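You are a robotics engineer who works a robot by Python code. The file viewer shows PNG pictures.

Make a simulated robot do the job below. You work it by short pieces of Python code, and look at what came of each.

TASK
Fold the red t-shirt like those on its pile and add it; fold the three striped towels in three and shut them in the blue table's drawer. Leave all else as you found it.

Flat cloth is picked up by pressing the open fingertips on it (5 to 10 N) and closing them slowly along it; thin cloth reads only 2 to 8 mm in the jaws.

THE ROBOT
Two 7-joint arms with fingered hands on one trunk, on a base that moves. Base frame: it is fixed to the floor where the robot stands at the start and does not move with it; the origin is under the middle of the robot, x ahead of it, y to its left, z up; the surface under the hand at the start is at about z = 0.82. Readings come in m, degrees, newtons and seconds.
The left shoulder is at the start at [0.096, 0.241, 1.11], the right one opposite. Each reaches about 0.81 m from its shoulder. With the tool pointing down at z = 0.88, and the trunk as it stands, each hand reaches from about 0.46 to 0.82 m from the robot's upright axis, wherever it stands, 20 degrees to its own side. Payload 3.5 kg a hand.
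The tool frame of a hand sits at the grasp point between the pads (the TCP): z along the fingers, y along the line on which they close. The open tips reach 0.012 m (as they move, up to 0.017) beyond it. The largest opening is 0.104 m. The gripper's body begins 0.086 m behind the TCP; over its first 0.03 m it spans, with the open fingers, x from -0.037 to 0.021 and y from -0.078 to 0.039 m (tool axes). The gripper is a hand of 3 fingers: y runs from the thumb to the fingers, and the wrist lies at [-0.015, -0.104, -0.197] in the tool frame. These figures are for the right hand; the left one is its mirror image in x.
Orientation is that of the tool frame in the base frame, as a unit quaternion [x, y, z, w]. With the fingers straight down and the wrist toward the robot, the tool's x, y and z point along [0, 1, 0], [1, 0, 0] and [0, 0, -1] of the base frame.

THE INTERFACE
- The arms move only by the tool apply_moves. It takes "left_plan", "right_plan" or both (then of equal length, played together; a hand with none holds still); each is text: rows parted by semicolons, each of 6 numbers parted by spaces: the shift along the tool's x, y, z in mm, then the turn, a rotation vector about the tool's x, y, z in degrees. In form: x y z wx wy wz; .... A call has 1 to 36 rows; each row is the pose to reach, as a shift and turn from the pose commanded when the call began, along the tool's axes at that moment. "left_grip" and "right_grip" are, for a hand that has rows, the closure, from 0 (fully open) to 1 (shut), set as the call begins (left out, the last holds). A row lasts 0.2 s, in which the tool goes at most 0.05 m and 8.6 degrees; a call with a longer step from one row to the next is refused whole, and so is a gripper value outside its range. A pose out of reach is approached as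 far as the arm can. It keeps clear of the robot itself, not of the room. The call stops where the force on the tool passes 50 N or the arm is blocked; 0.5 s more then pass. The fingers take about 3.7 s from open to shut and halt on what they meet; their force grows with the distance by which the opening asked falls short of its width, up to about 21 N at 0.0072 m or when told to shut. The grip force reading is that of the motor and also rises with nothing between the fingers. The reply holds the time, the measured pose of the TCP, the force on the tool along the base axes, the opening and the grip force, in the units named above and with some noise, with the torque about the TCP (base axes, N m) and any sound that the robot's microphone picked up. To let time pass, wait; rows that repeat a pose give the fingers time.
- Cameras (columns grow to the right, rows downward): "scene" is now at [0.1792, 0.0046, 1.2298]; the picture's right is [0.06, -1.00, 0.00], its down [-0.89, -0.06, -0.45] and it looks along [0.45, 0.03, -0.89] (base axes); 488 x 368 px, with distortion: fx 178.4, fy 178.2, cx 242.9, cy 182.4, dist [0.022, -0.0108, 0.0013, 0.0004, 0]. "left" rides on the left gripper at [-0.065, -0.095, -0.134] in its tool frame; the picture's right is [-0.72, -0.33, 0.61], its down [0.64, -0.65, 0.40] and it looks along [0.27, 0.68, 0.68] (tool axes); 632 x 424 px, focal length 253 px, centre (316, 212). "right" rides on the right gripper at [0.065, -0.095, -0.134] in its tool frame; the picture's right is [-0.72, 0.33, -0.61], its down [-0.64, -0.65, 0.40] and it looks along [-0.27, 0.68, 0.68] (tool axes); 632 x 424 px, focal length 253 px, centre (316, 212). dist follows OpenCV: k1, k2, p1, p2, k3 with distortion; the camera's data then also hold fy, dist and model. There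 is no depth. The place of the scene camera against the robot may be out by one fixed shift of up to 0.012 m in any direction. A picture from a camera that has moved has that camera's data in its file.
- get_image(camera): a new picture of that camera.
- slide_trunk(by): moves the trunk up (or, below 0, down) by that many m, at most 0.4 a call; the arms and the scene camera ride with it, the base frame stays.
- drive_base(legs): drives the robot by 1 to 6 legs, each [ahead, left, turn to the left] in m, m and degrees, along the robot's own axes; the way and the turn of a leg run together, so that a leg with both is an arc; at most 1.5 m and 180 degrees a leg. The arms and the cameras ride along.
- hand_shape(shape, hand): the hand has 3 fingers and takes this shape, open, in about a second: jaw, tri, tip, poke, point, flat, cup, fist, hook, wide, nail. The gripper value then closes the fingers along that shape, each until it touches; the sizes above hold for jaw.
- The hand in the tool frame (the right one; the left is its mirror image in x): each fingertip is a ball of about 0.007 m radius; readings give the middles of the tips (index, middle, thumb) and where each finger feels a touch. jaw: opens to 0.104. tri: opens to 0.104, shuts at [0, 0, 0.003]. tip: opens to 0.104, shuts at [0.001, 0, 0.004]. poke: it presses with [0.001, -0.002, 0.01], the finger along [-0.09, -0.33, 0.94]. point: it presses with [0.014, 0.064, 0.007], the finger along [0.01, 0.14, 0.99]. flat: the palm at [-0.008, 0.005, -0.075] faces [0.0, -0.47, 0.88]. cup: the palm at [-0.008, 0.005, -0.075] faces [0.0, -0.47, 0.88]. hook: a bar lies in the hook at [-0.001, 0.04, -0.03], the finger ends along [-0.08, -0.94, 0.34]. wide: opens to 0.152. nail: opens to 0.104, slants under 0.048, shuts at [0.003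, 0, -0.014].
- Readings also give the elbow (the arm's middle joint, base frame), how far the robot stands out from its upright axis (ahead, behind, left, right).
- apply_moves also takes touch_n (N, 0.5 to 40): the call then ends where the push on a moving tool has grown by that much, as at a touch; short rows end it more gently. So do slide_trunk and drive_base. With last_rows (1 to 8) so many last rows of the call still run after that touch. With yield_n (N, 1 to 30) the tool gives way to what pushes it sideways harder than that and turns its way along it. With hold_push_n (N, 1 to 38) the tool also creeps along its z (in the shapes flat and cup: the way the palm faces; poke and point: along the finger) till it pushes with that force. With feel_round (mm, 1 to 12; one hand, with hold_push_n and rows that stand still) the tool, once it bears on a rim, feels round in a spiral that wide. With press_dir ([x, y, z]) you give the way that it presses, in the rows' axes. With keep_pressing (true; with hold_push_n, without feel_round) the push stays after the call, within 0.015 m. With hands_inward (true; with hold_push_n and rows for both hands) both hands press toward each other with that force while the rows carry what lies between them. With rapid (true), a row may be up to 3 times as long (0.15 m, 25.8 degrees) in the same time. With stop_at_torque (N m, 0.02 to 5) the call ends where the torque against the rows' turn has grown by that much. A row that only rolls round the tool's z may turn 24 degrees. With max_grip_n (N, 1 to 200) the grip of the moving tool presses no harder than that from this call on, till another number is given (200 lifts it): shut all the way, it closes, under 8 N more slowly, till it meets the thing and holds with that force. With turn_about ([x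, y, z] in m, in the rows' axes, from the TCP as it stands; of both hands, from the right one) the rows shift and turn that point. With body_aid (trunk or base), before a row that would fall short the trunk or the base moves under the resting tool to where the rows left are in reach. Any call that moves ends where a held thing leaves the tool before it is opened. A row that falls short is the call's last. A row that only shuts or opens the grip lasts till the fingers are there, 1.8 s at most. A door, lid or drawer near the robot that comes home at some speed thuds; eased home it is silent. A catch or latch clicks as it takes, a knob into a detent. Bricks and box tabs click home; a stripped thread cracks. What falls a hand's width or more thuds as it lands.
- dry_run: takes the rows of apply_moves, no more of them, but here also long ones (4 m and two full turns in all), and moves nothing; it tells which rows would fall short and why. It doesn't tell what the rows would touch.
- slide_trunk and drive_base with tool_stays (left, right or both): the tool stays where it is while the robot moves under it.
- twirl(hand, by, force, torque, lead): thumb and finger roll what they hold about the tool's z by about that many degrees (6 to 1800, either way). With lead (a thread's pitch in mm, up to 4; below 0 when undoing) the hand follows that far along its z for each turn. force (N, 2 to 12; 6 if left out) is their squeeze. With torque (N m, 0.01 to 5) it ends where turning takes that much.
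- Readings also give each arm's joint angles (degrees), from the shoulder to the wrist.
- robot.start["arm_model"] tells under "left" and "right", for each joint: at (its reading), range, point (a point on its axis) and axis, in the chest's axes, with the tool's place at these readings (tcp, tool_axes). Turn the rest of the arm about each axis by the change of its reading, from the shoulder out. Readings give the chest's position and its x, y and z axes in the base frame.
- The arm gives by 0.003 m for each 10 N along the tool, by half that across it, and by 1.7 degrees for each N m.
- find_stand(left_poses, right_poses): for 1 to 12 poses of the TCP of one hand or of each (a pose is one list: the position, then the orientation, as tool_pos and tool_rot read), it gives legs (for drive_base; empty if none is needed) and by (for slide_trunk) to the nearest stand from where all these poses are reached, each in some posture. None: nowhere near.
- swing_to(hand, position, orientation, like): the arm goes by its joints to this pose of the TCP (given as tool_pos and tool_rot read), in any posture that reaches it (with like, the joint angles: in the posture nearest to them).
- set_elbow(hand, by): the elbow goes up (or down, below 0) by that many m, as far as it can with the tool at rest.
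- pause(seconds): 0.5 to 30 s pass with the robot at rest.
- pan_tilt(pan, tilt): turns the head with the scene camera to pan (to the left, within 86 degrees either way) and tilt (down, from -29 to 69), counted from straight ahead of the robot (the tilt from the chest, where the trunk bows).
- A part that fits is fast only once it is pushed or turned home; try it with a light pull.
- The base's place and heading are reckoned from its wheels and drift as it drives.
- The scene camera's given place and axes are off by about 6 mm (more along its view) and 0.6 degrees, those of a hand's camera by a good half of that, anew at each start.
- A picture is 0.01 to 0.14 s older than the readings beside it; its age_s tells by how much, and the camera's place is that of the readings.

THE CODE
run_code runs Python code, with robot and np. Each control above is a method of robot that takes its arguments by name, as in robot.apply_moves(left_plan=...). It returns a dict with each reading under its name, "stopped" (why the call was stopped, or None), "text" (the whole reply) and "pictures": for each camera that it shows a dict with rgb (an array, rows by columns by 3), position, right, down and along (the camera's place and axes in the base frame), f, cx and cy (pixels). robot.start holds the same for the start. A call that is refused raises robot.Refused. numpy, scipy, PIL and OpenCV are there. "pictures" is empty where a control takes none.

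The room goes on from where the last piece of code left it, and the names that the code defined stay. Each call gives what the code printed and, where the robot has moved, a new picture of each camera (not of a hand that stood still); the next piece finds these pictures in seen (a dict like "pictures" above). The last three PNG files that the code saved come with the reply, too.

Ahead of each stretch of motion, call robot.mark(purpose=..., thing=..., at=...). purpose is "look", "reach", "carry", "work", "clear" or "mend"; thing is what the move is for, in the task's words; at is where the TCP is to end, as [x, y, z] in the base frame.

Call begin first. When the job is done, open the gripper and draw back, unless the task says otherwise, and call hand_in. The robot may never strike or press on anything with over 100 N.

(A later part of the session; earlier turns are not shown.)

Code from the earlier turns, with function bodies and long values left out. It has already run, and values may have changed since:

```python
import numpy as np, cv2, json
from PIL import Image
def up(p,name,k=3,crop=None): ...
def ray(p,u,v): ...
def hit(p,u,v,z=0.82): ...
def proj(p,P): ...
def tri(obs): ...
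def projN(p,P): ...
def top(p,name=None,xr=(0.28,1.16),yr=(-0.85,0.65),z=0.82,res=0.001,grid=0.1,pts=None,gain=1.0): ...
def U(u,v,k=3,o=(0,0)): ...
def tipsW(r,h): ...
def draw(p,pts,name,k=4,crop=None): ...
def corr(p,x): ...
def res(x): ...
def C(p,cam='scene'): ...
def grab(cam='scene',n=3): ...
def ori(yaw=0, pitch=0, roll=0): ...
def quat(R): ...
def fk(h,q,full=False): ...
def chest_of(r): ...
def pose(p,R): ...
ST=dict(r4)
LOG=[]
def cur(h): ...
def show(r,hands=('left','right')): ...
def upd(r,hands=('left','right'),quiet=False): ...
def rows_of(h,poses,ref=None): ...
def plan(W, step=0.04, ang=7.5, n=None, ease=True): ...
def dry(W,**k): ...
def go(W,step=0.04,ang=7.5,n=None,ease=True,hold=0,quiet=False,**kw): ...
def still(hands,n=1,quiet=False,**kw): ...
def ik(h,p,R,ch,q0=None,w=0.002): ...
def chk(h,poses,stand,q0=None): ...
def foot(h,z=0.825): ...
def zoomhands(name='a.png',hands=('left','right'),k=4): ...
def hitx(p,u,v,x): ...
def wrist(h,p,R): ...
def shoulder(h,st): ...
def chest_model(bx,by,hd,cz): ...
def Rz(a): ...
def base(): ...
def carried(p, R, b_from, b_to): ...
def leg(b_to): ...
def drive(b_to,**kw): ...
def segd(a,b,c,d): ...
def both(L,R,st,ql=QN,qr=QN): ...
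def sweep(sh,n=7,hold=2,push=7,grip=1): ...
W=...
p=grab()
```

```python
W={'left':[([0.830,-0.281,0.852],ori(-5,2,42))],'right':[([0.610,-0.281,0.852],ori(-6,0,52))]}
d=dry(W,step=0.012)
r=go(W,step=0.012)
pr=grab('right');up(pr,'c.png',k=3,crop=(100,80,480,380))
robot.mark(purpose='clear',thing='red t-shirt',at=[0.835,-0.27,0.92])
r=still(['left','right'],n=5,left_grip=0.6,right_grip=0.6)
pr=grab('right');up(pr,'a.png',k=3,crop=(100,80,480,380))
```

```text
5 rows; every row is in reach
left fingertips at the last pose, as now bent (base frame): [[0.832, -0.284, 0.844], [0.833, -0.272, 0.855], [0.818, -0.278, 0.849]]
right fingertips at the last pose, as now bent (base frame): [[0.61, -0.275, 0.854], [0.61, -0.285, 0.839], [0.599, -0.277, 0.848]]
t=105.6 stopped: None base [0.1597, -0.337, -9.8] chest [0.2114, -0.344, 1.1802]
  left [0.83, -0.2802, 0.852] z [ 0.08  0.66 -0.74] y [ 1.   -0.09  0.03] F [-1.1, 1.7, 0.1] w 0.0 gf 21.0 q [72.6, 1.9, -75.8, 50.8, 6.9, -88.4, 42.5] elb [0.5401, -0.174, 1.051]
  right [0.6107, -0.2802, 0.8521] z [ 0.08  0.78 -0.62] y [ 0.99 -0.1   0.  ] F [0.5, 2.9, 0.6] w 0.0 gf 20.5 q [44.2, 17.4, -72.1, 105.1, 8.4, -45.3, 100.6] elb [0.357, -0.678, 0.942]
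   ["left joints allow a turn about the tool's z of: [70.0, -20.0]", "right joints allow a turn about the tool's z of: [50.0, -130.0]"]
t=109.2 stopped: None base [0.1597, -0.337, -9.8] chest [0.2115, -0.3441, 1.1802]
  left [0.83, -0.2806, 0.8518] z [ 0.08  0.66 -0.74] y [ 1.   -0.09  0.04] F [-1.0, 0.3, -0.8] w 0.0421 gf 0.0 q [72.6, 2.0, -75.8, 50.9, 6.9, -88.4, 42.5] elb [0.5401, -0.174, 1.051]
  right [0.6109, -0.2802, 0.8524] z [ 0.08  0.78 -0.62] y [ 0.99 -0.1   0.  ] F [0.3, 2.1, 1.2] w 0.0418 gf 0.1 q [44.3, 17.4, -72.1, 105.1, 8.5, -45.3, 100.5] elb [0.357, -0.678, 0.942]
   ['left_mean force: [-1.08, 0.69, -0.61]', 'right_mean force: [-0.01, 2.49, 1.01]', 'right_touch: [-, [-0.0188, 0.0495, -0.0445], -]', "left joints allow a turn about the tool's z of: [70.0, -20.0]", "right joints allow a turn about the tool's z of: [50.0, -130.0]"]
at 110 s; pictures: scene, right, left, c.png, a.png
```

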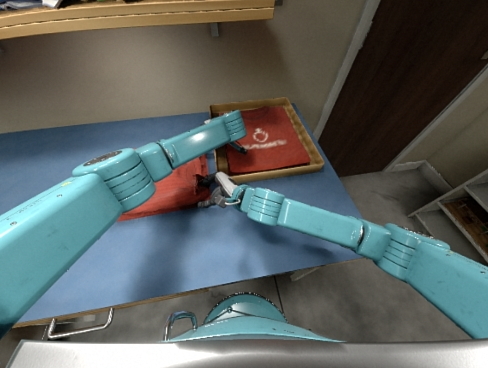

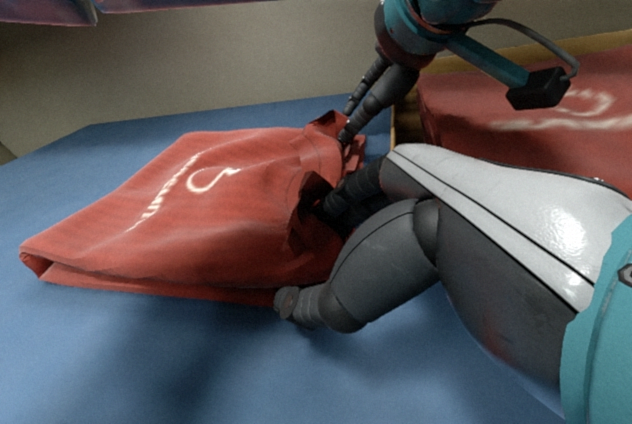

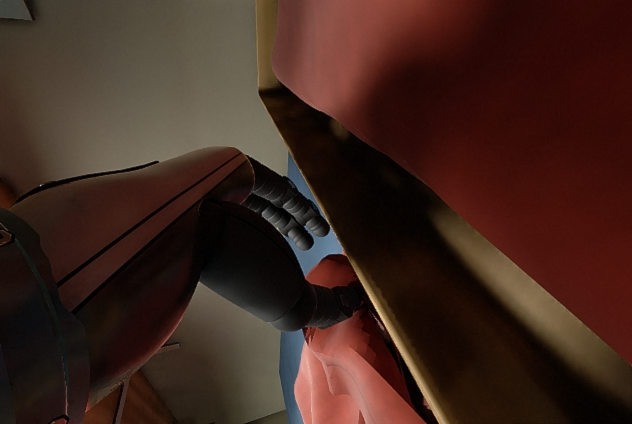

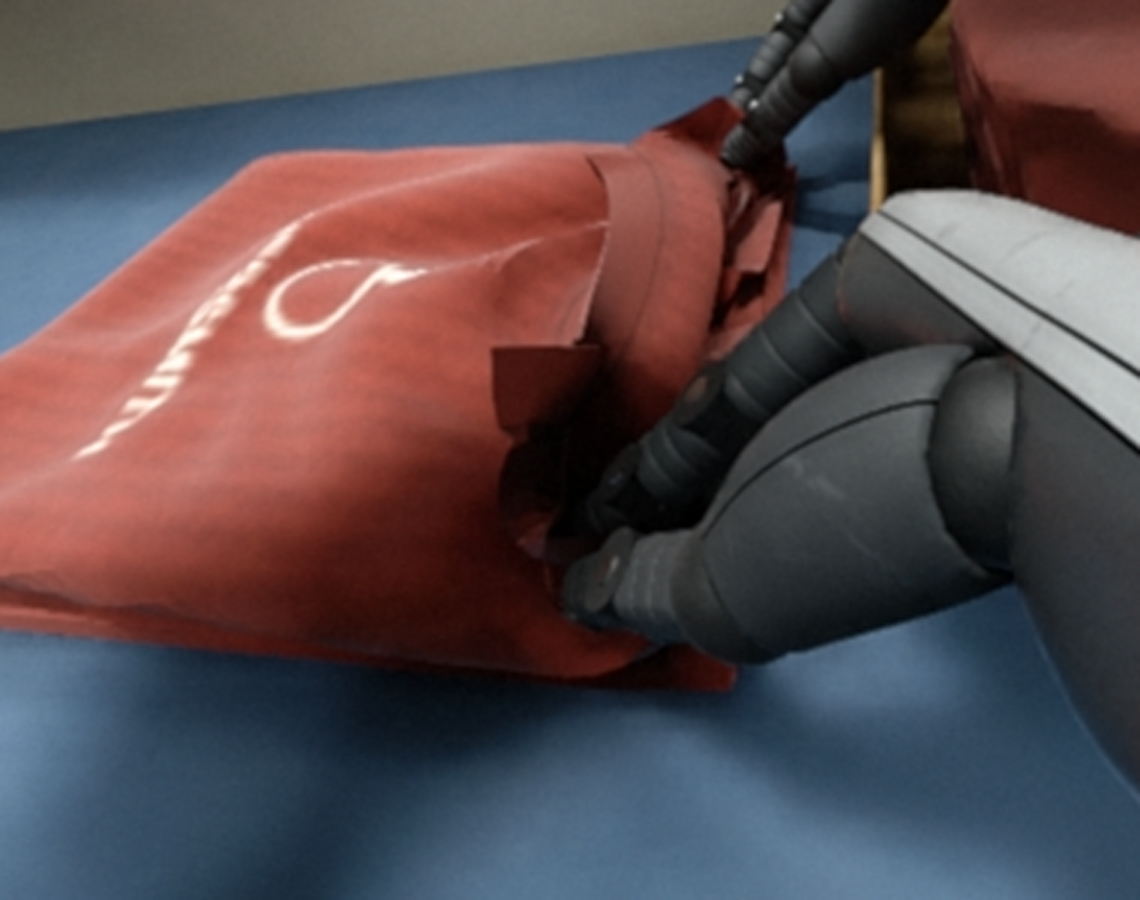

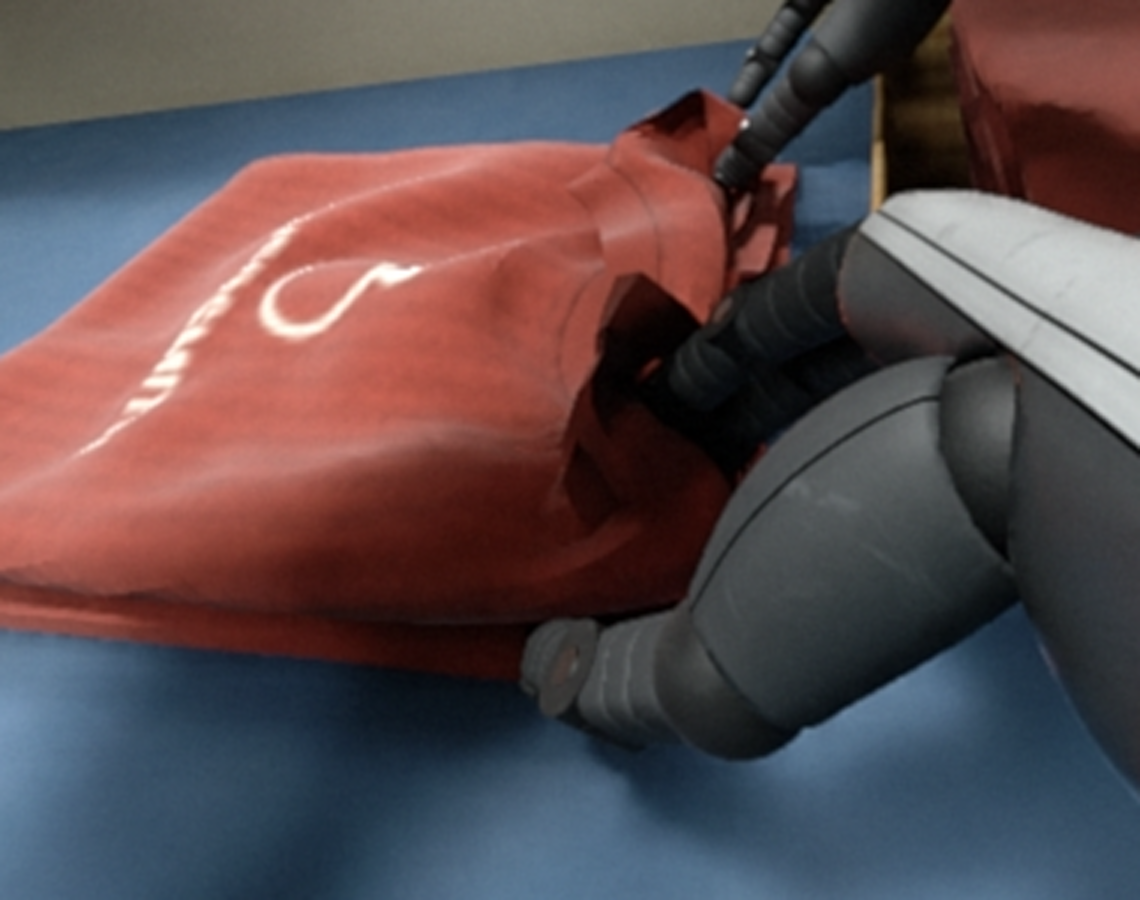

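```python
W={'left':[([0.832,-0.288,0.885],ori(-5,2,36)),([0.84,-0.27,0.925],ori(-10,2,0))],'right':[([0.603,-0.288,0.885],ori(-5,0,46)),([0.60,-0.28,0.925],ori(10,2,0))]}
d=dry(W,step=0.025)
r=go(W,step=0.025)
p=grab();up(p,'a.png',k=5,crop=(60,70,350,260))
pl=grab('left');pr=grab('right')
top(pr,'b.png',z=0.845,xr=(0.55,0.92),yr=(-0.38,0.08),res=0.0005,grid=0.05);None
```

```text
9 rows; every row is in reach
left fingertips at the last pose, as now bent (base frame): [[0.867, -0.281, 0.922], [0.87, -0.265, 0.922], [0.812, -0.266, 0.921]]
right fingertips at the last pose, as now bent (base frame): [[0.626, -0.27, 0.922], [0.628, -0.287, 0.922], [0.571, -0.285, 0.921]]
t=112.0 stopped: None base [0.1596, -0.337, -9.8] chest [0.211, -0.3441, 1.1816]
  left [0.8404, -0.2705, 0.9258] z [ 0.03 -0.01 -1.  ] y [ 0.98 -0.18  0.03] F [-0.4, 0.3, 0.4] w 0.0421 gf 0.0 q [68.8, 25.5, -51.5, 79.4, 33.7, -76.0, 38.9] elb [0.54, -0.045, 1.055]
  right [0.5993, -0.2805, 0.9252] z [ 0.03  0.01 -1.  ] y [0.98 0.17 0.03] F [-0.3, 0.7, -0.8] w 0.0424 gf 0.0 q [78.1, -2.4, -84.0, 102.2, 32.6, -93.1, 77.4] elb [0.475, -0.591, 1.077]
   ["left joints allow a turn about the tool's z of: [70.0, -80.0]", "right joints allow a turn about the tool's z of: [60.0, -140.0]"]
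at 112 s; pictures: scene, right, left, a.png, b.png
```

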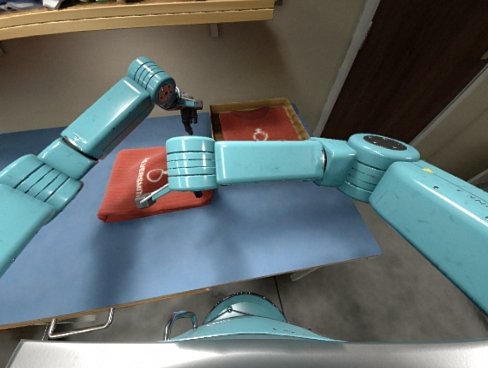

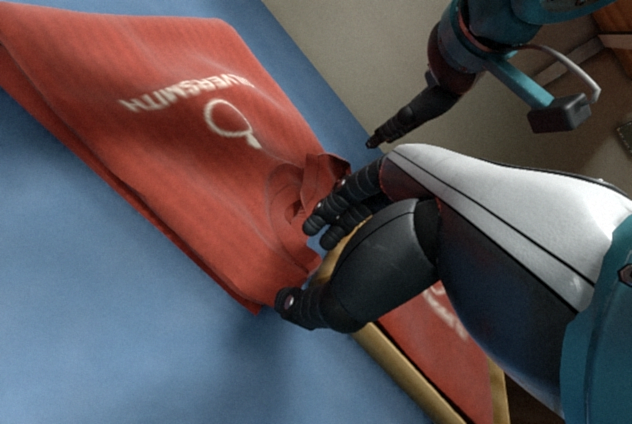

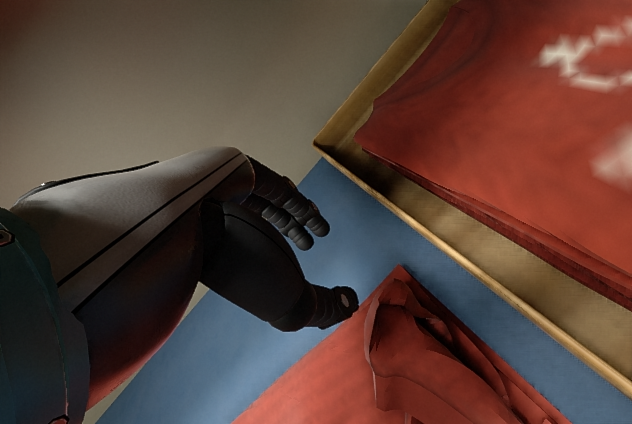

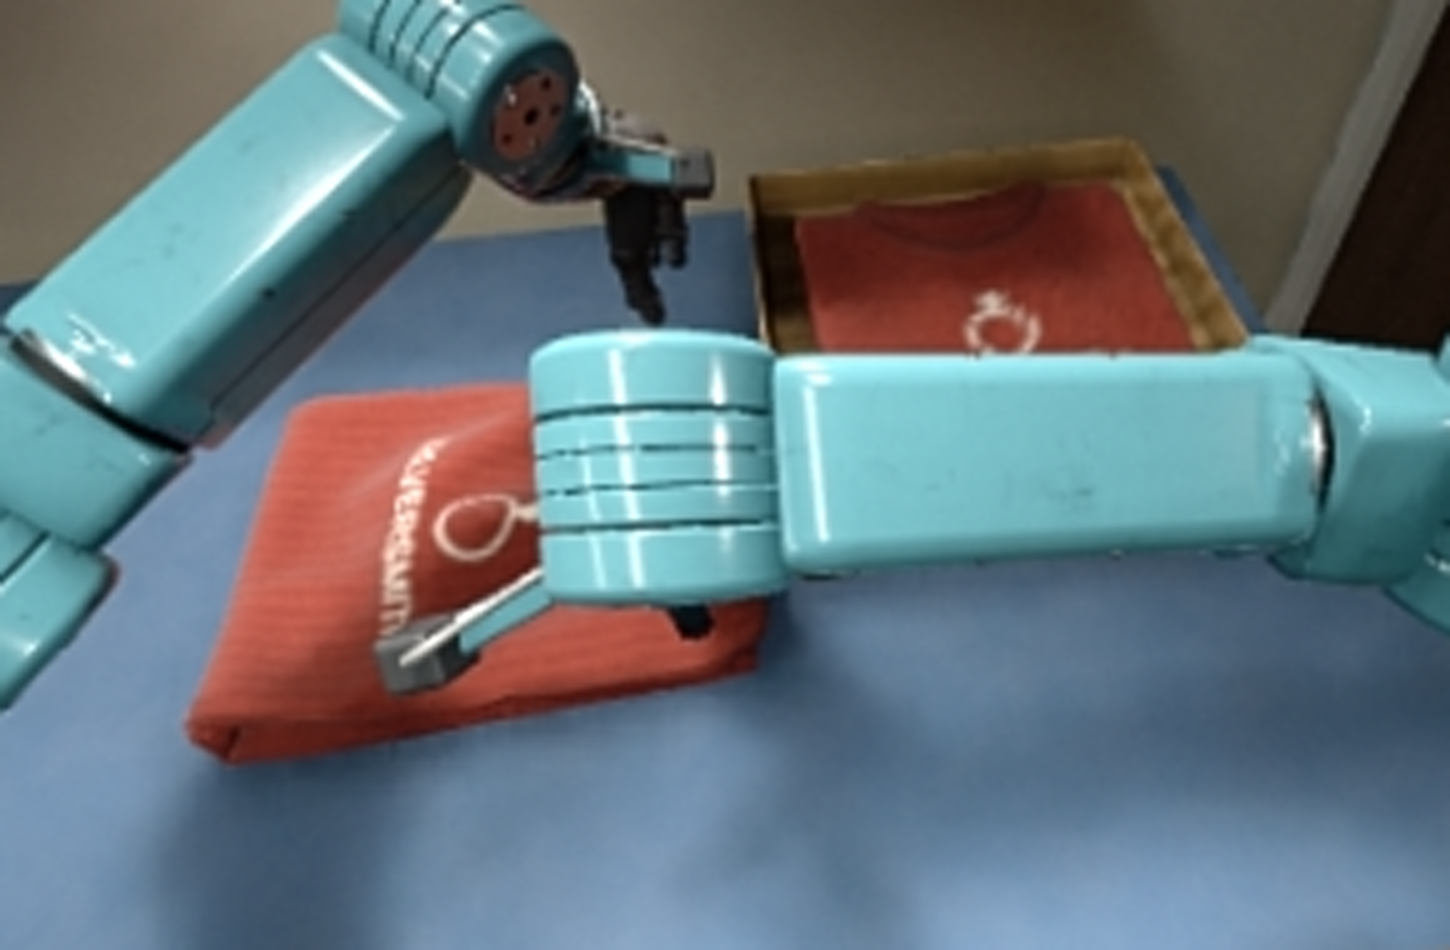

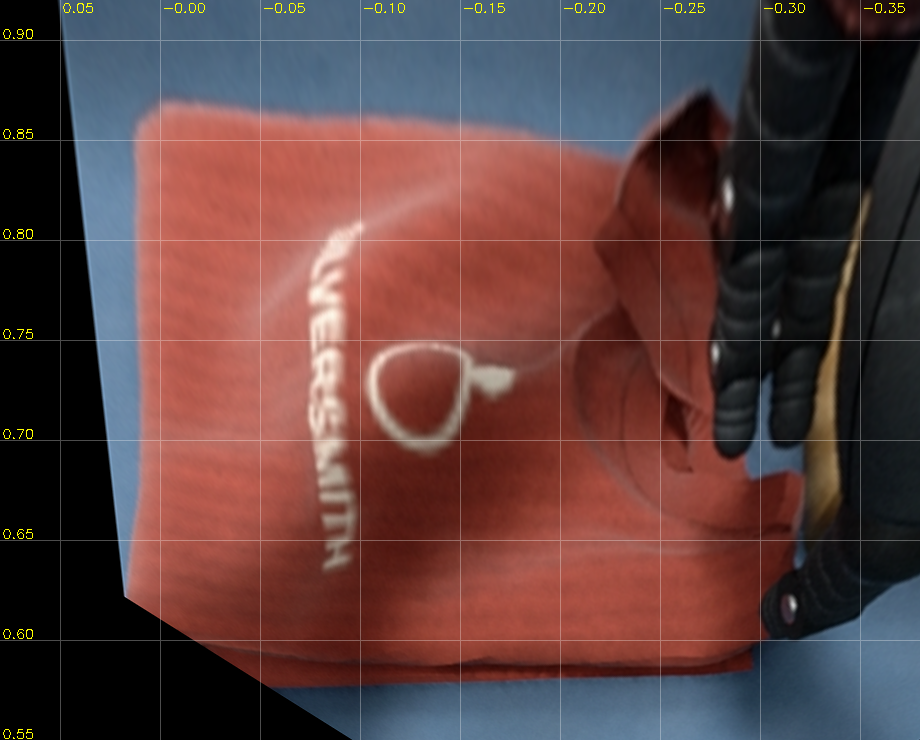

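```python
def gridpic(p,name,crop,k=5,stepp=10,pts=None,gain=1.0):
    im=np.clip(np.asarray(p['rgb'])[crop[1]:crop[3],crop[0]:crop[2]]*float(gain),0,255).astype(np.uint8)
    im=cv2.resize(im,None,fx=k,fy=k,interpolation=cv2.INTER_CUBIC)
    for u in range((crop[0]//stepp+1)*stepp,crop[2],stepp):
        c_=int((u-crop[0]+.5)*k);cv2.line(im,(c_,0),(c_,8),(255,255,0),1)
        if u%(2*stepp)==0: cv2.putText(im,str(u),(c_-14,22),0,0.45,(255,255,0),1)
    for v in range((crop[1]//stepp+1)*stepp,crop[3],stepp):
        r_=int((v-crop[1]+.5)*k);cv2.line(im,(0,r_),(8,r_),(255,255,0),1)
        if v%(2*stepp)==0: cv2.putText(im,str(v),(10,r_+4),0,0.45,(255,255,0),1)
    if pts is not None:
        for q in pts:
            u,v=proj(p,q);cv2.circle(im,(int((u-crop[0]+.5)*k),int((v-crop[1]+.5)*k)),4,(0,255,0),1)
    if name: Image.fromarray(im).save(name)
    return im
gridpic(pl,'a.png',(320,240,580,424),k=5,gain=1.5);gridpic(pr,'b.png',(230,110,400,320),k=5,gain=1.4)
print(tri([(pl,378,409),(pr,307,155)]),tri([(pl,383,285),(pr,349,165)]))
print('hem far corner',hit(pl,402,265,0.825),'hem near corner',hit(pr,255,315,0.823))
```

```text
(array([ 0.7747, -0.2196,  0.8605]), [array([ 0.4, -0.1]), array([-0.1, -0.2])]) (array([ 0.8352, -0.2746,  0.8624]), [array([-4.7,  1.8]), array([0.7, 2.6])])
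hem far corner [ 0.8526 -0.2982  0.825 ] hem near corner [ 0.5947 -0.3017  0.823 ]
at 112 s; pictures: a.png, b.png
```

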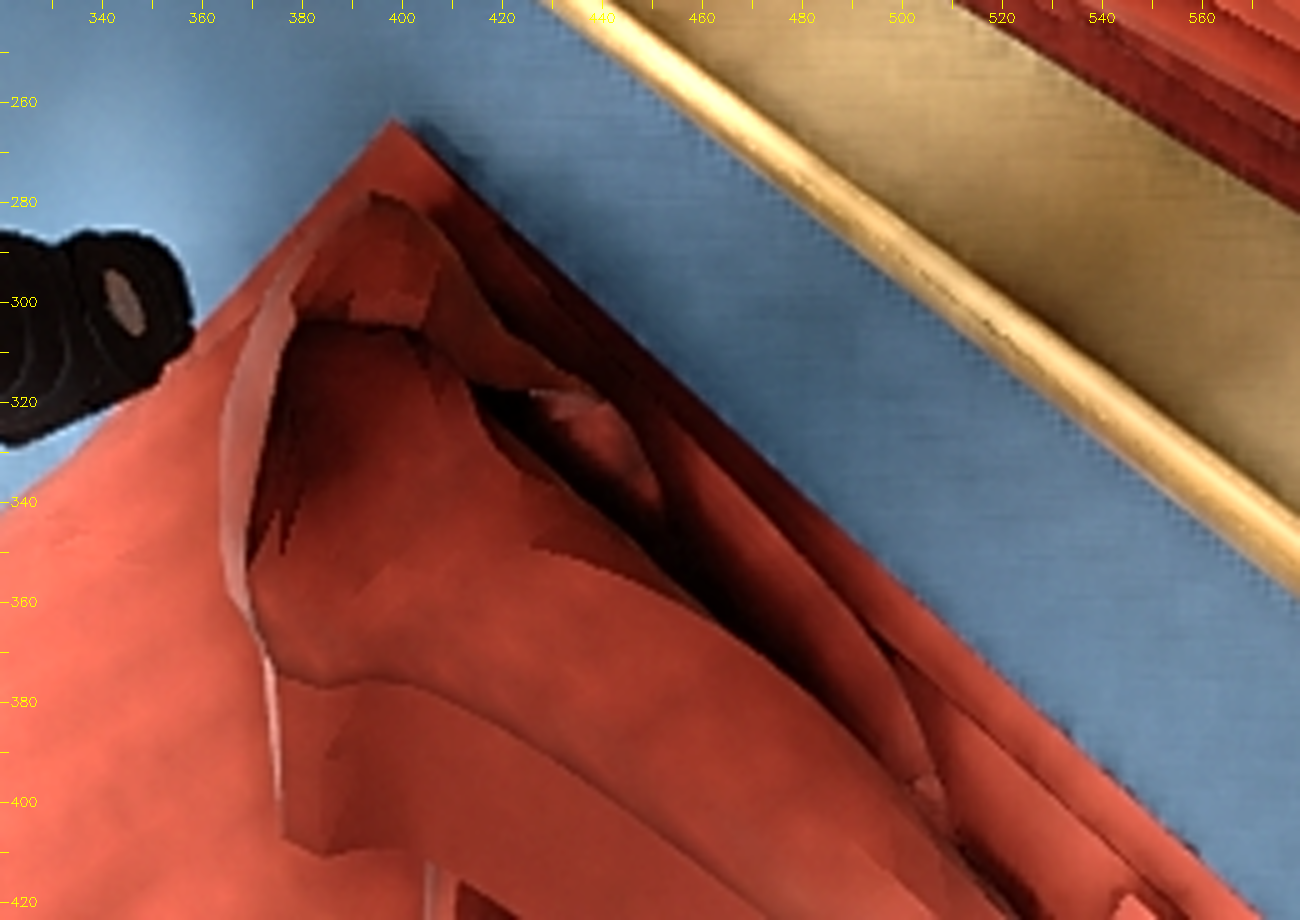

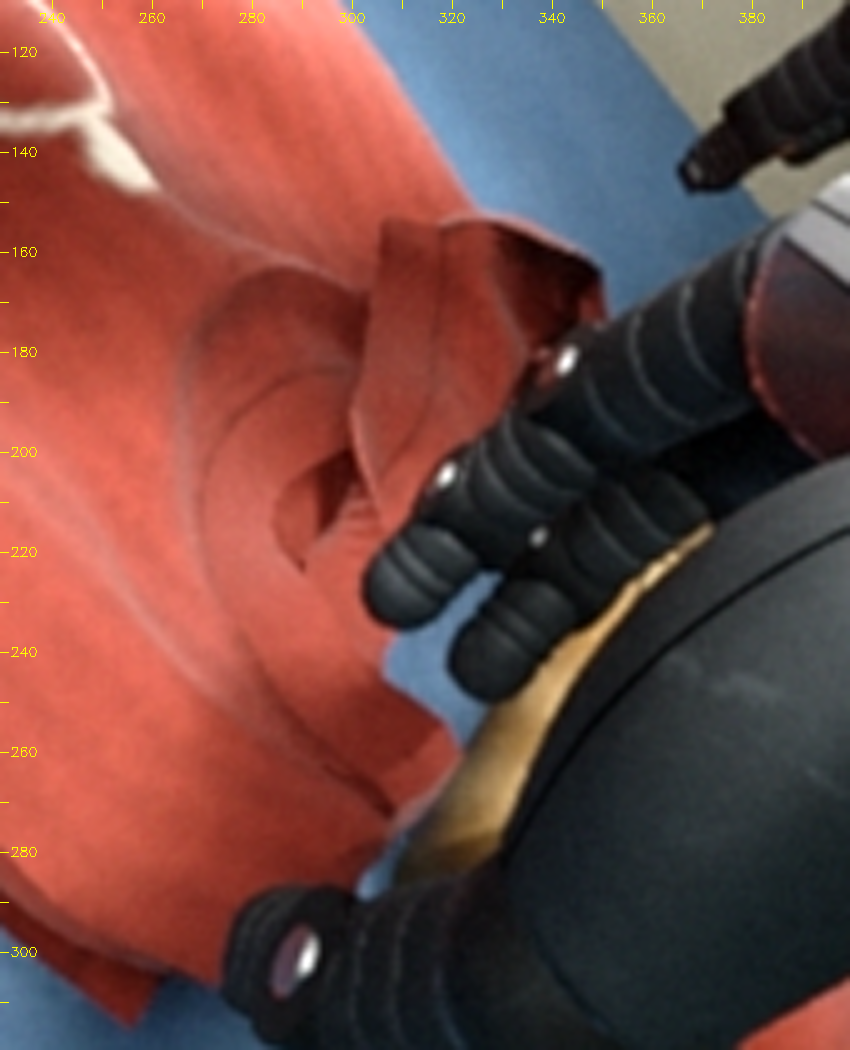

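```python
robot.mark(purpose='work',thing='red t-shirt: stroke the collar flat',at=[0.803,-0.306,0.85])
W={'left':[([0.815,-0.205,0.90],ori(-5,2)),([0.803,-0.183,0.868],ori(0,2)),([0.803,-0.20,0.853],ori(0,2)),([0.803,-0.26,0.851],ori(0,2)),([0.803,-0.305,0.850],ori(0,2)),([0.808,-0.308,0.875],ori(0,2)),([0.83,-0.29,0.91],ori(-8,2))]}
d=dry(W,step=0.02)
r=go(W,step=0.02)
pl=grab('left');pr=grab('right')
gridpic(pl,'a.png',(280,200,632,424),k=4,gain=1.3);gridpic(pr,'b.png',(200,90,420,330),k=4,gain=1.3);None
```

```text
17 rows; every row is in reach
left fingertips at the last pose, as now bent (base frame): [[0.857, -0.3, 0.906], [0.859, -0.283, 0.906], [0.802, -0.286, 0.905]]
t=116.0 stopped: None base [0.1597, -0.337, -9.8] chest [0.2113, -0.3442, 1.1808]
  left [0.8302, -0.29, 0.9101] z [ 0.03 -0.   -1.  ] y [ 0.99 -0.13  0.03] F [-0.1, -0.1, 0.4] w 0.0421 gf 0.1 q [67.0, 22.6, -52.1, 80.1, 29.0, -77.8, 43.8] elb [0.538, -0.06, 1.043]
   ["left joints allow a turn about the tool's z of: [80.0, -70.0]"]
at 116 s; pictures: scene, left, a.png, b.png
```

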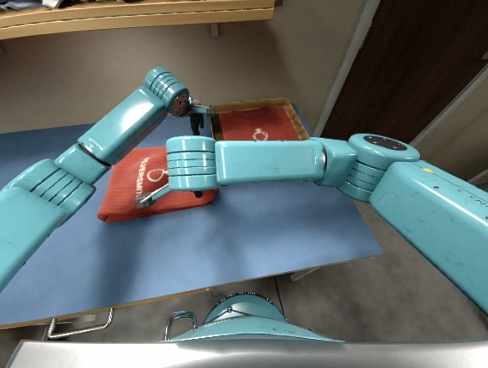

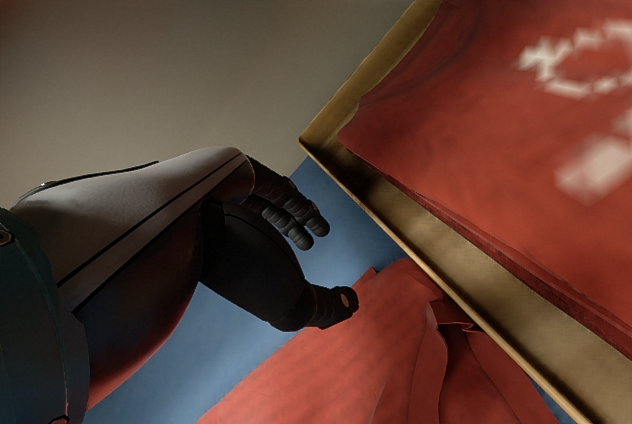

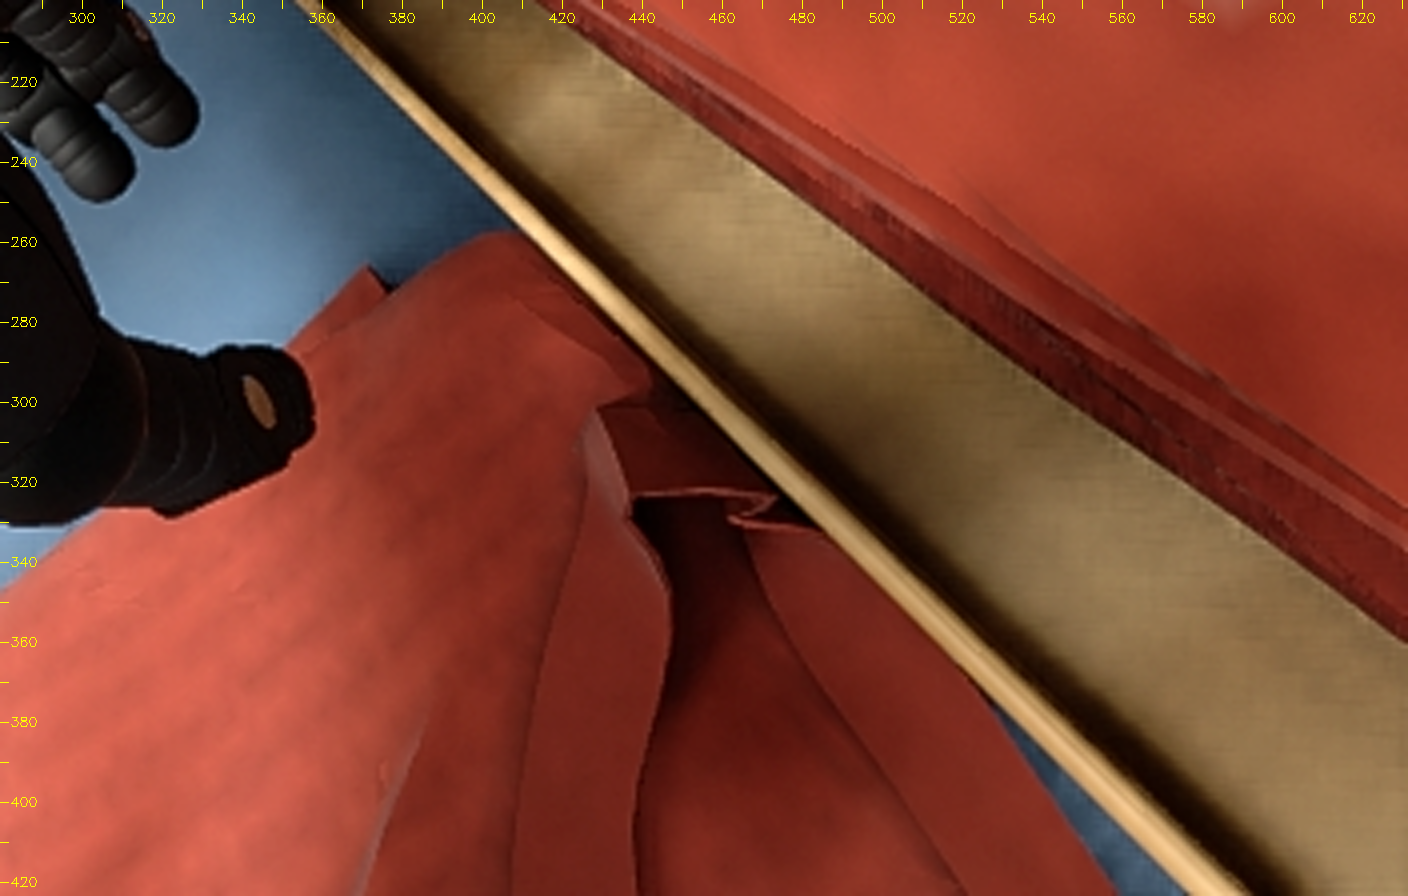

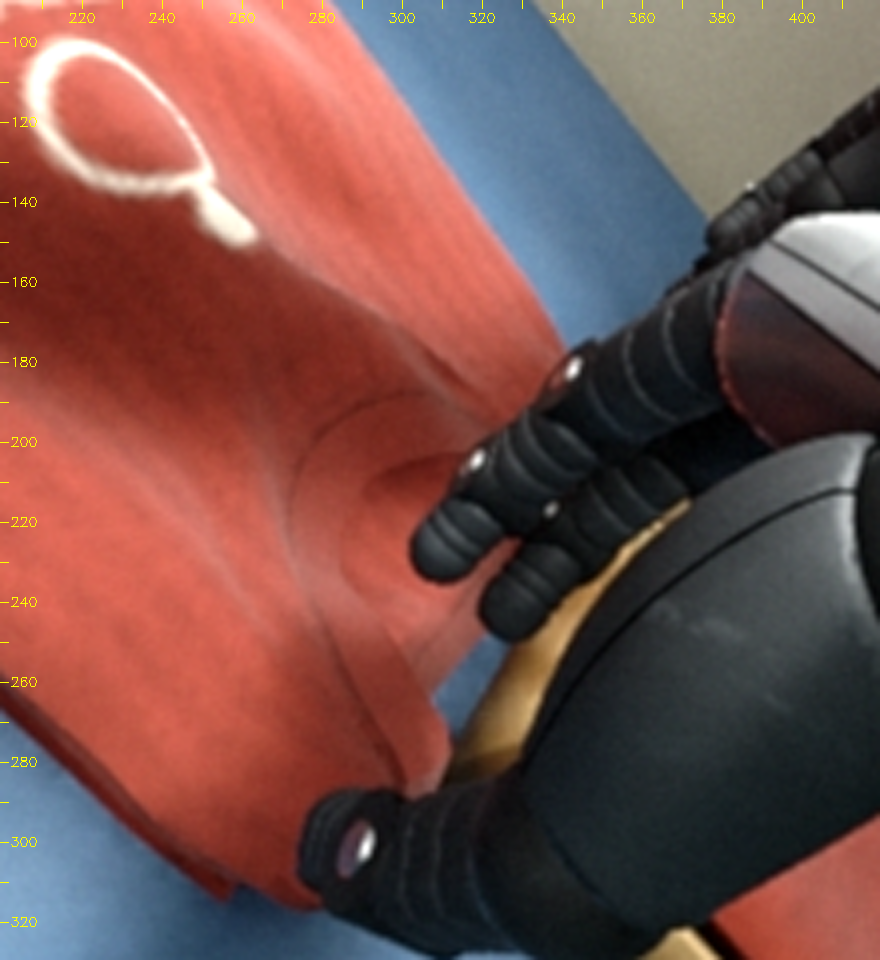

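```python
robot.mark(purpose='reach',thing='folded red t-shirt, both sides at the collar end',at=[0.833,-0.262,0.84])
W={'left':[([0.833,-0.262,0.872],ori(-18,-4))],'right':[([0.610,-0.265,0.872],ori(5,7))]}
r=go(W,step=0.02,left_grip=0.55,right_grip=0.55,hold=1)
pl=grab('left');pr=grab('right')
top(pl,xr=(0.72,0.92),yr=(-0.36,-0.16),z=0.825,res=0.0004,grid=0.02,name='a.png',pts=foot('left'),gain=1.3)
top(pr,xr=(0.53,0.73),yr=(-0.36,-0.16),z=0.825,res=0.0004,grid=0.02,name='b.png',pts=foot('right'),gain=1.3);None
```

```text
t=117.3 stopped: None base [0.1597, -0.337, -9.8] chest [0.2113, -0.3442, 1.1809]
  left [0.8328, -0.2619, 0.8714] z [-0.07  0.02 -1.  ] y [ 0.95 -0.31 -0.07] F [-0.4, 0.2, 0.6] w 0.0456 gf 0.1 q [66.0, 25.2, -51.4, 72.2, 40.5, -70.4, 26.3] elb [0.534, -0.046, 1.041]
  right [0.6097, -0.265, 0.8717] z [ 0.12  0.01 -0.99] y [0.99 0.09 0.12] F [0.5, 1.0, 0.5] w 0.0462 gf 0.2 q [74.5, -6.1, -92.6, 95.4, 22.5, -89.4, 86.1] elb [0.467, -0.57, 1.056]
   ["left joints allow a turn about the tool's z of: [60.0, -80.0]", "right joints allow a turn about the tool's z of: [40.0, -140.0]"]
at 117 s; pictures: scene, right, left, a.png, b.png
```

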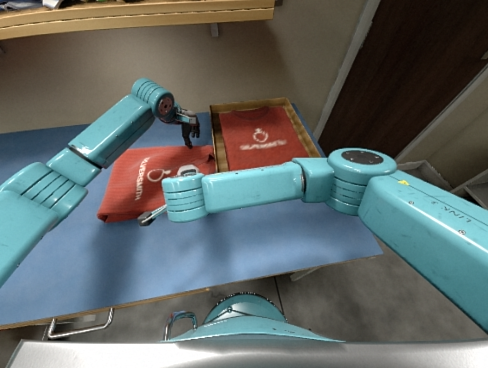

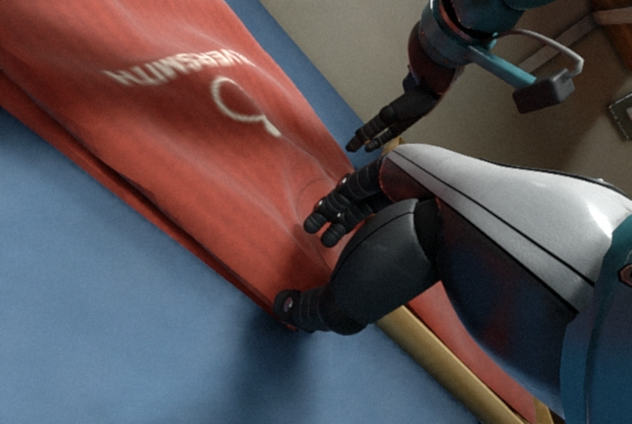

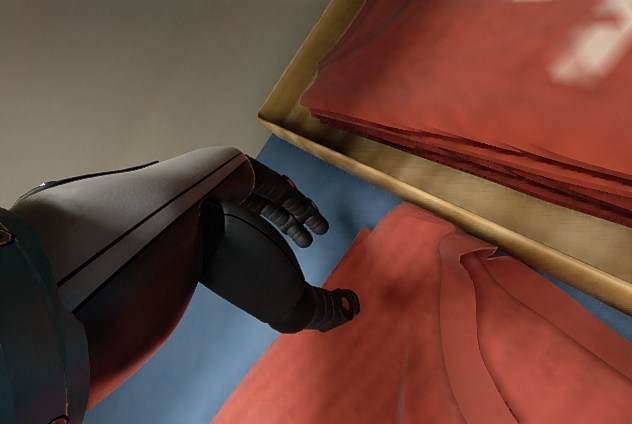

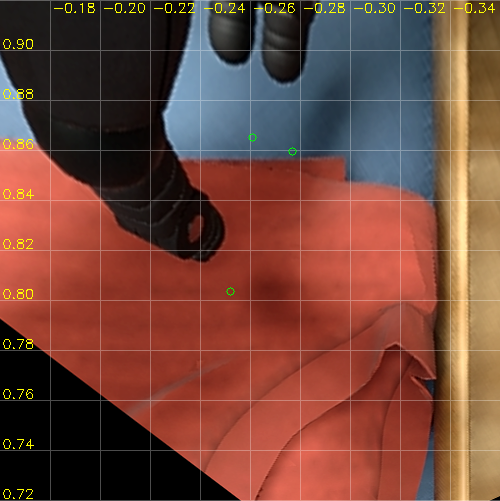

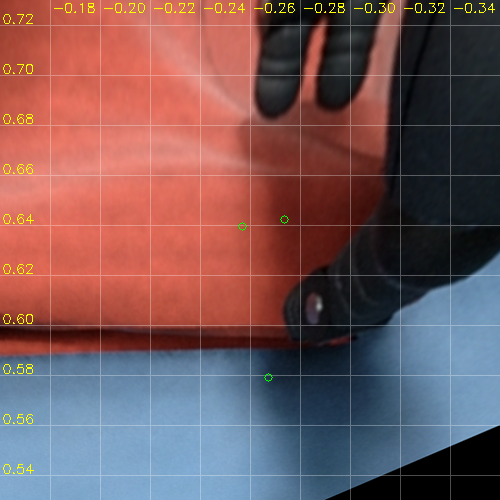

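```python
r=go({'left':[([0.839,-0.265,0.844],ori(-16,-4))],'right':[([0.611,-0.267,0.844],ori(5,7))]},step=0.012,quiet=True)
r=still(['left','right'],n=8,hold_push_n=8)
print(r['left_fingertips'],r['right_fingertips'],r['left_moment'],r['right_moment'])
zoomhands('a.png',k=3)
```

```text
t=120.7 stopped: None base [0.1597, -0.337, -9.8] chest [0.2103, -0.3443, 1.1809]
  left [0.839, -0.2655, 0.8351] z [-0.07  0.02 -1.  ] y [ 0.96 -0.28 -0.07] F [1.0, -0.2, 7.2] w 0.0462 gf 0.0 q [64.2, 22.2, -52.2, 65.7, 37.8, -65.4, 27.0] elb [0.531, -0.06, 1.03]
  right [0.6123, -0.2663, 0.8359] z [ 0.12  0.02 -0.99] y [0.99 0.09 0.12] F [-0.7, 1.1, 8.8] w 0.0462 gf 0.0 q [68.7, -5.6, -93.1, 91.6, 16.8, -85.7, 84.5] elb [0.453, -0.571, 1.029]
   ['left_mean force: [0.14, 0.03, 4.89]', 'right_mean force: [-0.47, 1.12, 5.32]', 'right_touch: [-, -, [0.0037, -0.035, 0.012]]', "left joints allow a turn about the tool's z of: [50.0, -70.0]", "right joints allow a turn about the tool's z of: [40.0, -70.0]"]
[[-0.0059, 0.0302, 0.0039], [0.0108, 0.0308, 0.0036], [0.0002, -0.0307, 0.0032]] [[0.0052, 0.0302, 0.0039], [-0.0107, 0.0298, 0.0049], [0.0003, -0.0315, 0.0027]] [0.05, 0.23, -0.01] [-0.11, 0.09, -0.09]
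at 123 s; pictures: scene, right, left, a.png
```

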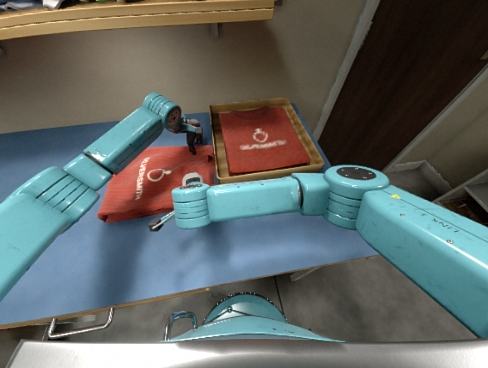

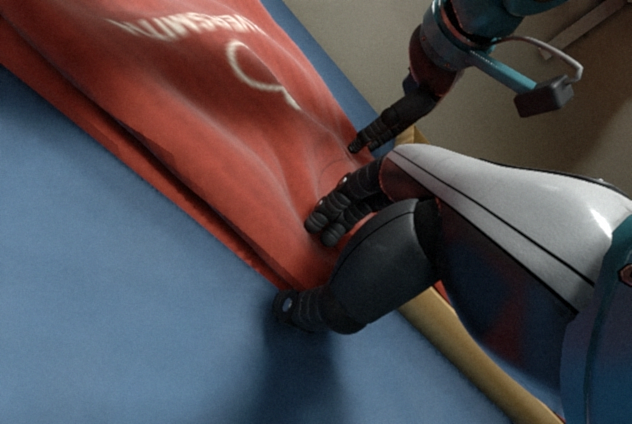

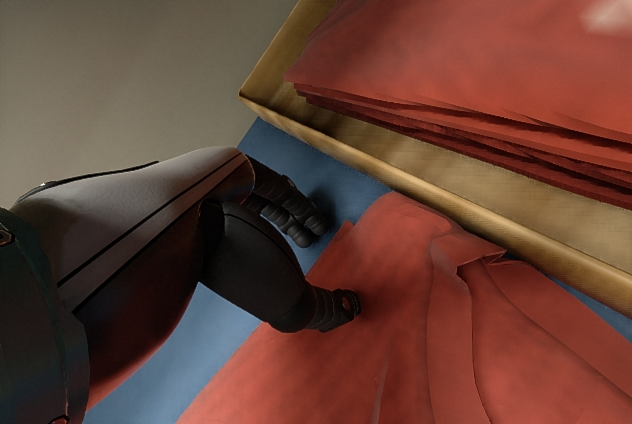

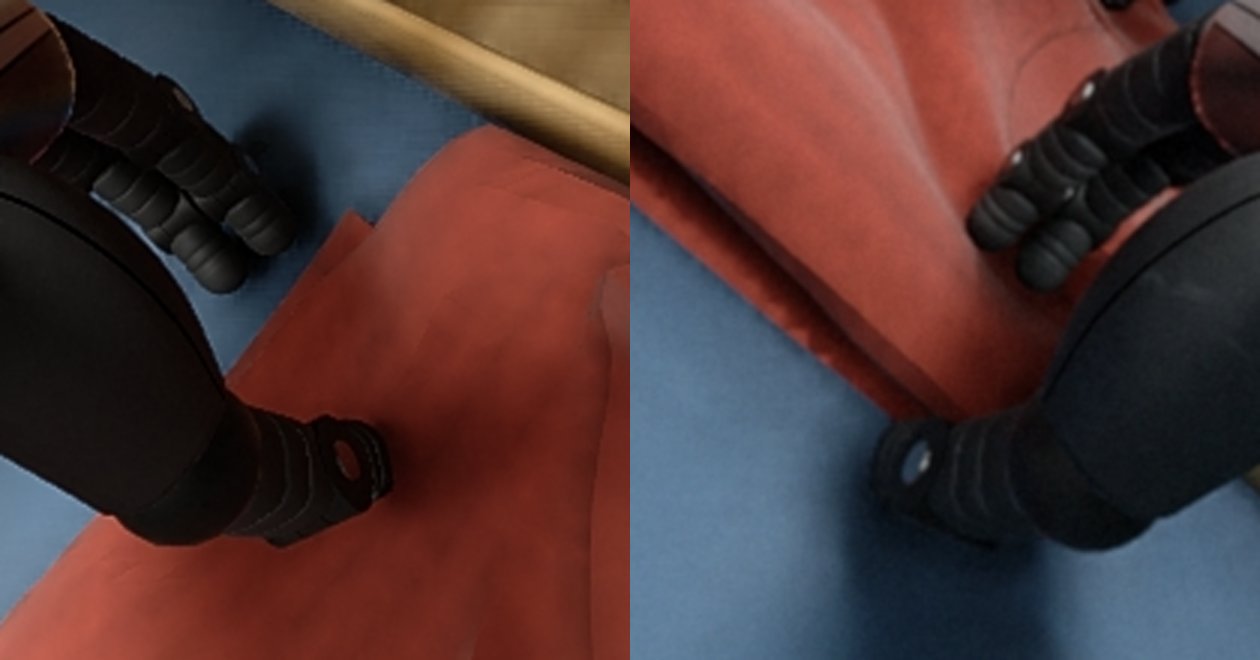

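```python
for l in LOG[-4:]: print(l['left_wrist_force'],l['left_moment'],l['right_wrist_force'],l['right_moment'])
```

```text
[-0.1, -0.1, 0.4] [0.0, -0.01, 0.0] [0.1, 0.8, -0.2] [-0.09, -0.01, -0.05]
[-0.4, 0.2, 0.6] [-0.01, -0.05, 0.01] [0.5, 1.0, 0.5] [-0.14, 0.11, -0.06]
[-0.1, 0.4, 0.8] [-0.03, 0.01, -0.01] [-0.1, 1.5, 0.3] [-0.17, -0.01, -0.1]
[1.0, -0.2, 7.2] [0.05, 0.23, -0.01] [-0.7, 1.1, 8.8] [-0.11, 0.09, -0.09]
at 123 s; pictures: none, as the robot has not moved
```

```python
r=upd(robot.apply_moves(left_plan='0 0 0.5 1.2 0 0; 0 0 1 2.4 0 0; 0 0 1 2.4 0 0',hold_push_n=8),['left']);print(r['left_moment'],r['left_fingertips'])
r=sweep({'left':-13,'right':13},n=8,hold=4,push=8)
zoomhands('a.png',k=3)
```

```text
t=124.1 stopped: None base [0.1597, -0.337, -9.8] chest [0.2104, -0.3443, 1.1809]
  left [0.8392, -0.2657, 0.8342] z [-0.1   0.03 -0.99] y [ 0.96 -0.27 -0.1 ] F [0.8, -0.2, 7.7] w 0.047 gf 0.1 q [65.3, 21.0, -52.3, 63.1, 38.6, -66.7, 26.1] elb [0.535, -0.067, 1.034]
   ['left_touch: [[-0.0104, 0.0321, 0.012], -, -]', 'right_touch: [-, -, [0.004, -0.0348, 0.0124]]', "left joints allow a turn about the tool's z of: [50.0, -60.0]"]
[-0.01, -0.02, 0.0] [[-0.0059, 0.0302, 0.0039], [0.0108, 0.0308, 0.0036], [0.0, -0.0324, 0.0027]]
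t=127.0 stopped: None base [0.1597, -0.337, -9.8] chest [0.2099, -0.3443, 1.181]
  left [0.8259, -0.2616, 0.8349] z [-0.1   0.03 -0.99] y [ 0.96 -0.27 -0.1 ] F [-0.2, 1.0, 9.6] w 0.0 gf 20.8 q [63.5, 23.2, -52.1, 68.6, 38.0, -68.7, 28.2] elb [0.529, -0.055, 1.028]
  right [0.6247, -0.265, 0.8358] z [ 0.12  0.01 -0.99] y [0.99 0.09 0.12] F [-1.6, 0.7, 6.4] w 0.0097 gf 21.3 q [69.0, -6.2, -92.4, 88.8, 17.0, -83.7, 83.2] elb [0.454, -0.568, 1.03]
   ['left_mean force: [0.79, 0.32, 7.5]', 'right_mean force: [-3.17, -0.27, 7.51]', "left joints allow a turn about the tool's z of: [50.0, -70.0]", "right joints allow a turn about the tool's z of: [40.0, -70.0]"]
[[[-0.006, 0.0008, 0.004], [0.01, 0.0015, 0.0046], [-0.0004, -0.0166, 0.003]], [[0.0058, 0.0188, 0.0046], [-0.0114, 0.017, 0.0027], [0.0016, -0.0045, 0.003]]]
at 128 s; pictures: scene, right, left, a.png
```

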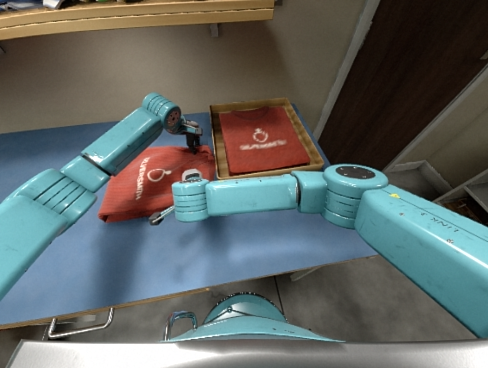

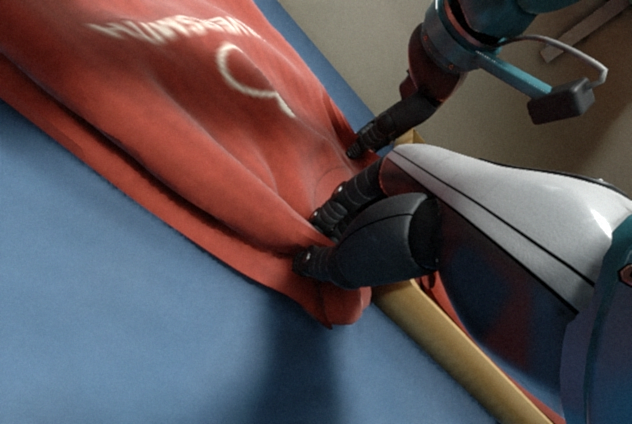

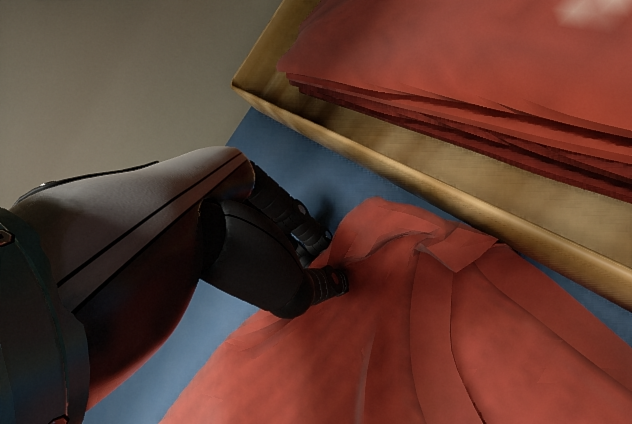

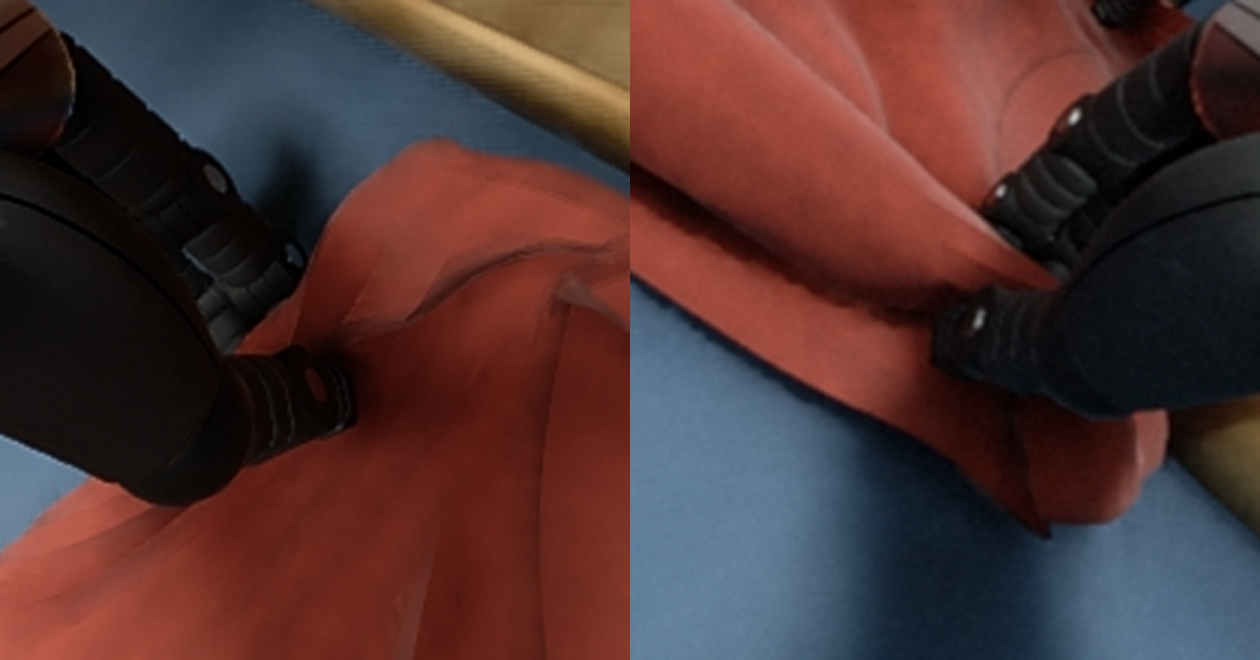

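```python
robot.mark(purpose='carry',thing='folded red t-shirt to its pile',at=[0.94,-0.41,0.885])
r=go({'left':[([0.822,-0.255,0.88],ori(-14,-3))],'right':[([0.621,-0.258,0.88],ori(6,5))]},step=0.015)
print(r['left_fingertips'],r['right_fingertips'])
zoomhands('a.png',k=3);p=grab();up(p,'b.png',k=6,crop=(80,100,280,240))
```

```text
t=129.0 stopped: None base [0.1597, -0.337, -9.8] chest [0.2113, -0.344, 1.1808]
  left [0.822, -0.2542, 0.8747] z [-0.06  0.01 -1.  ] y [ 0.97 -0.25 -0.06] F [-0.2, -0.2, -0.1] w 0.0 gf 20.7 q [63.7, 27.0, -50.2, 78.2, 37.1, -73.6, 32.3] elb [0.527, -0.035, 1.034]
  right [0.6219, -0.2585, 0.8761] z [ 0.09  0.   -1.  ] y [0.99 0.11 0.09] F [0.4, 0.4, -1.2] w 0.0062 gf 20.9 q [72.2, -7.7, -87.7, 90.9, 22.5, -88.8, 79.0] elb [0.463, -0.561, 1.048]
   ["left joints allow a turn about the tool's z of: [70.0, -80.0]", "right joints allow a turn about the tool's z of: [40.0, -120.0]"]
[[-0.0073, 0.0003, 0.0029], [0.0131, 0.0009, 0.0039], [-0.0004, -0.0166, 0.003]] [[0.0063, 0.0164, 0.0032], [-0.0113, 0.0155, 0.0038], [0.0001, -0.0014, 0.0026]]
at 133 s; pictures: scene, right, left, a.png, b.png
```

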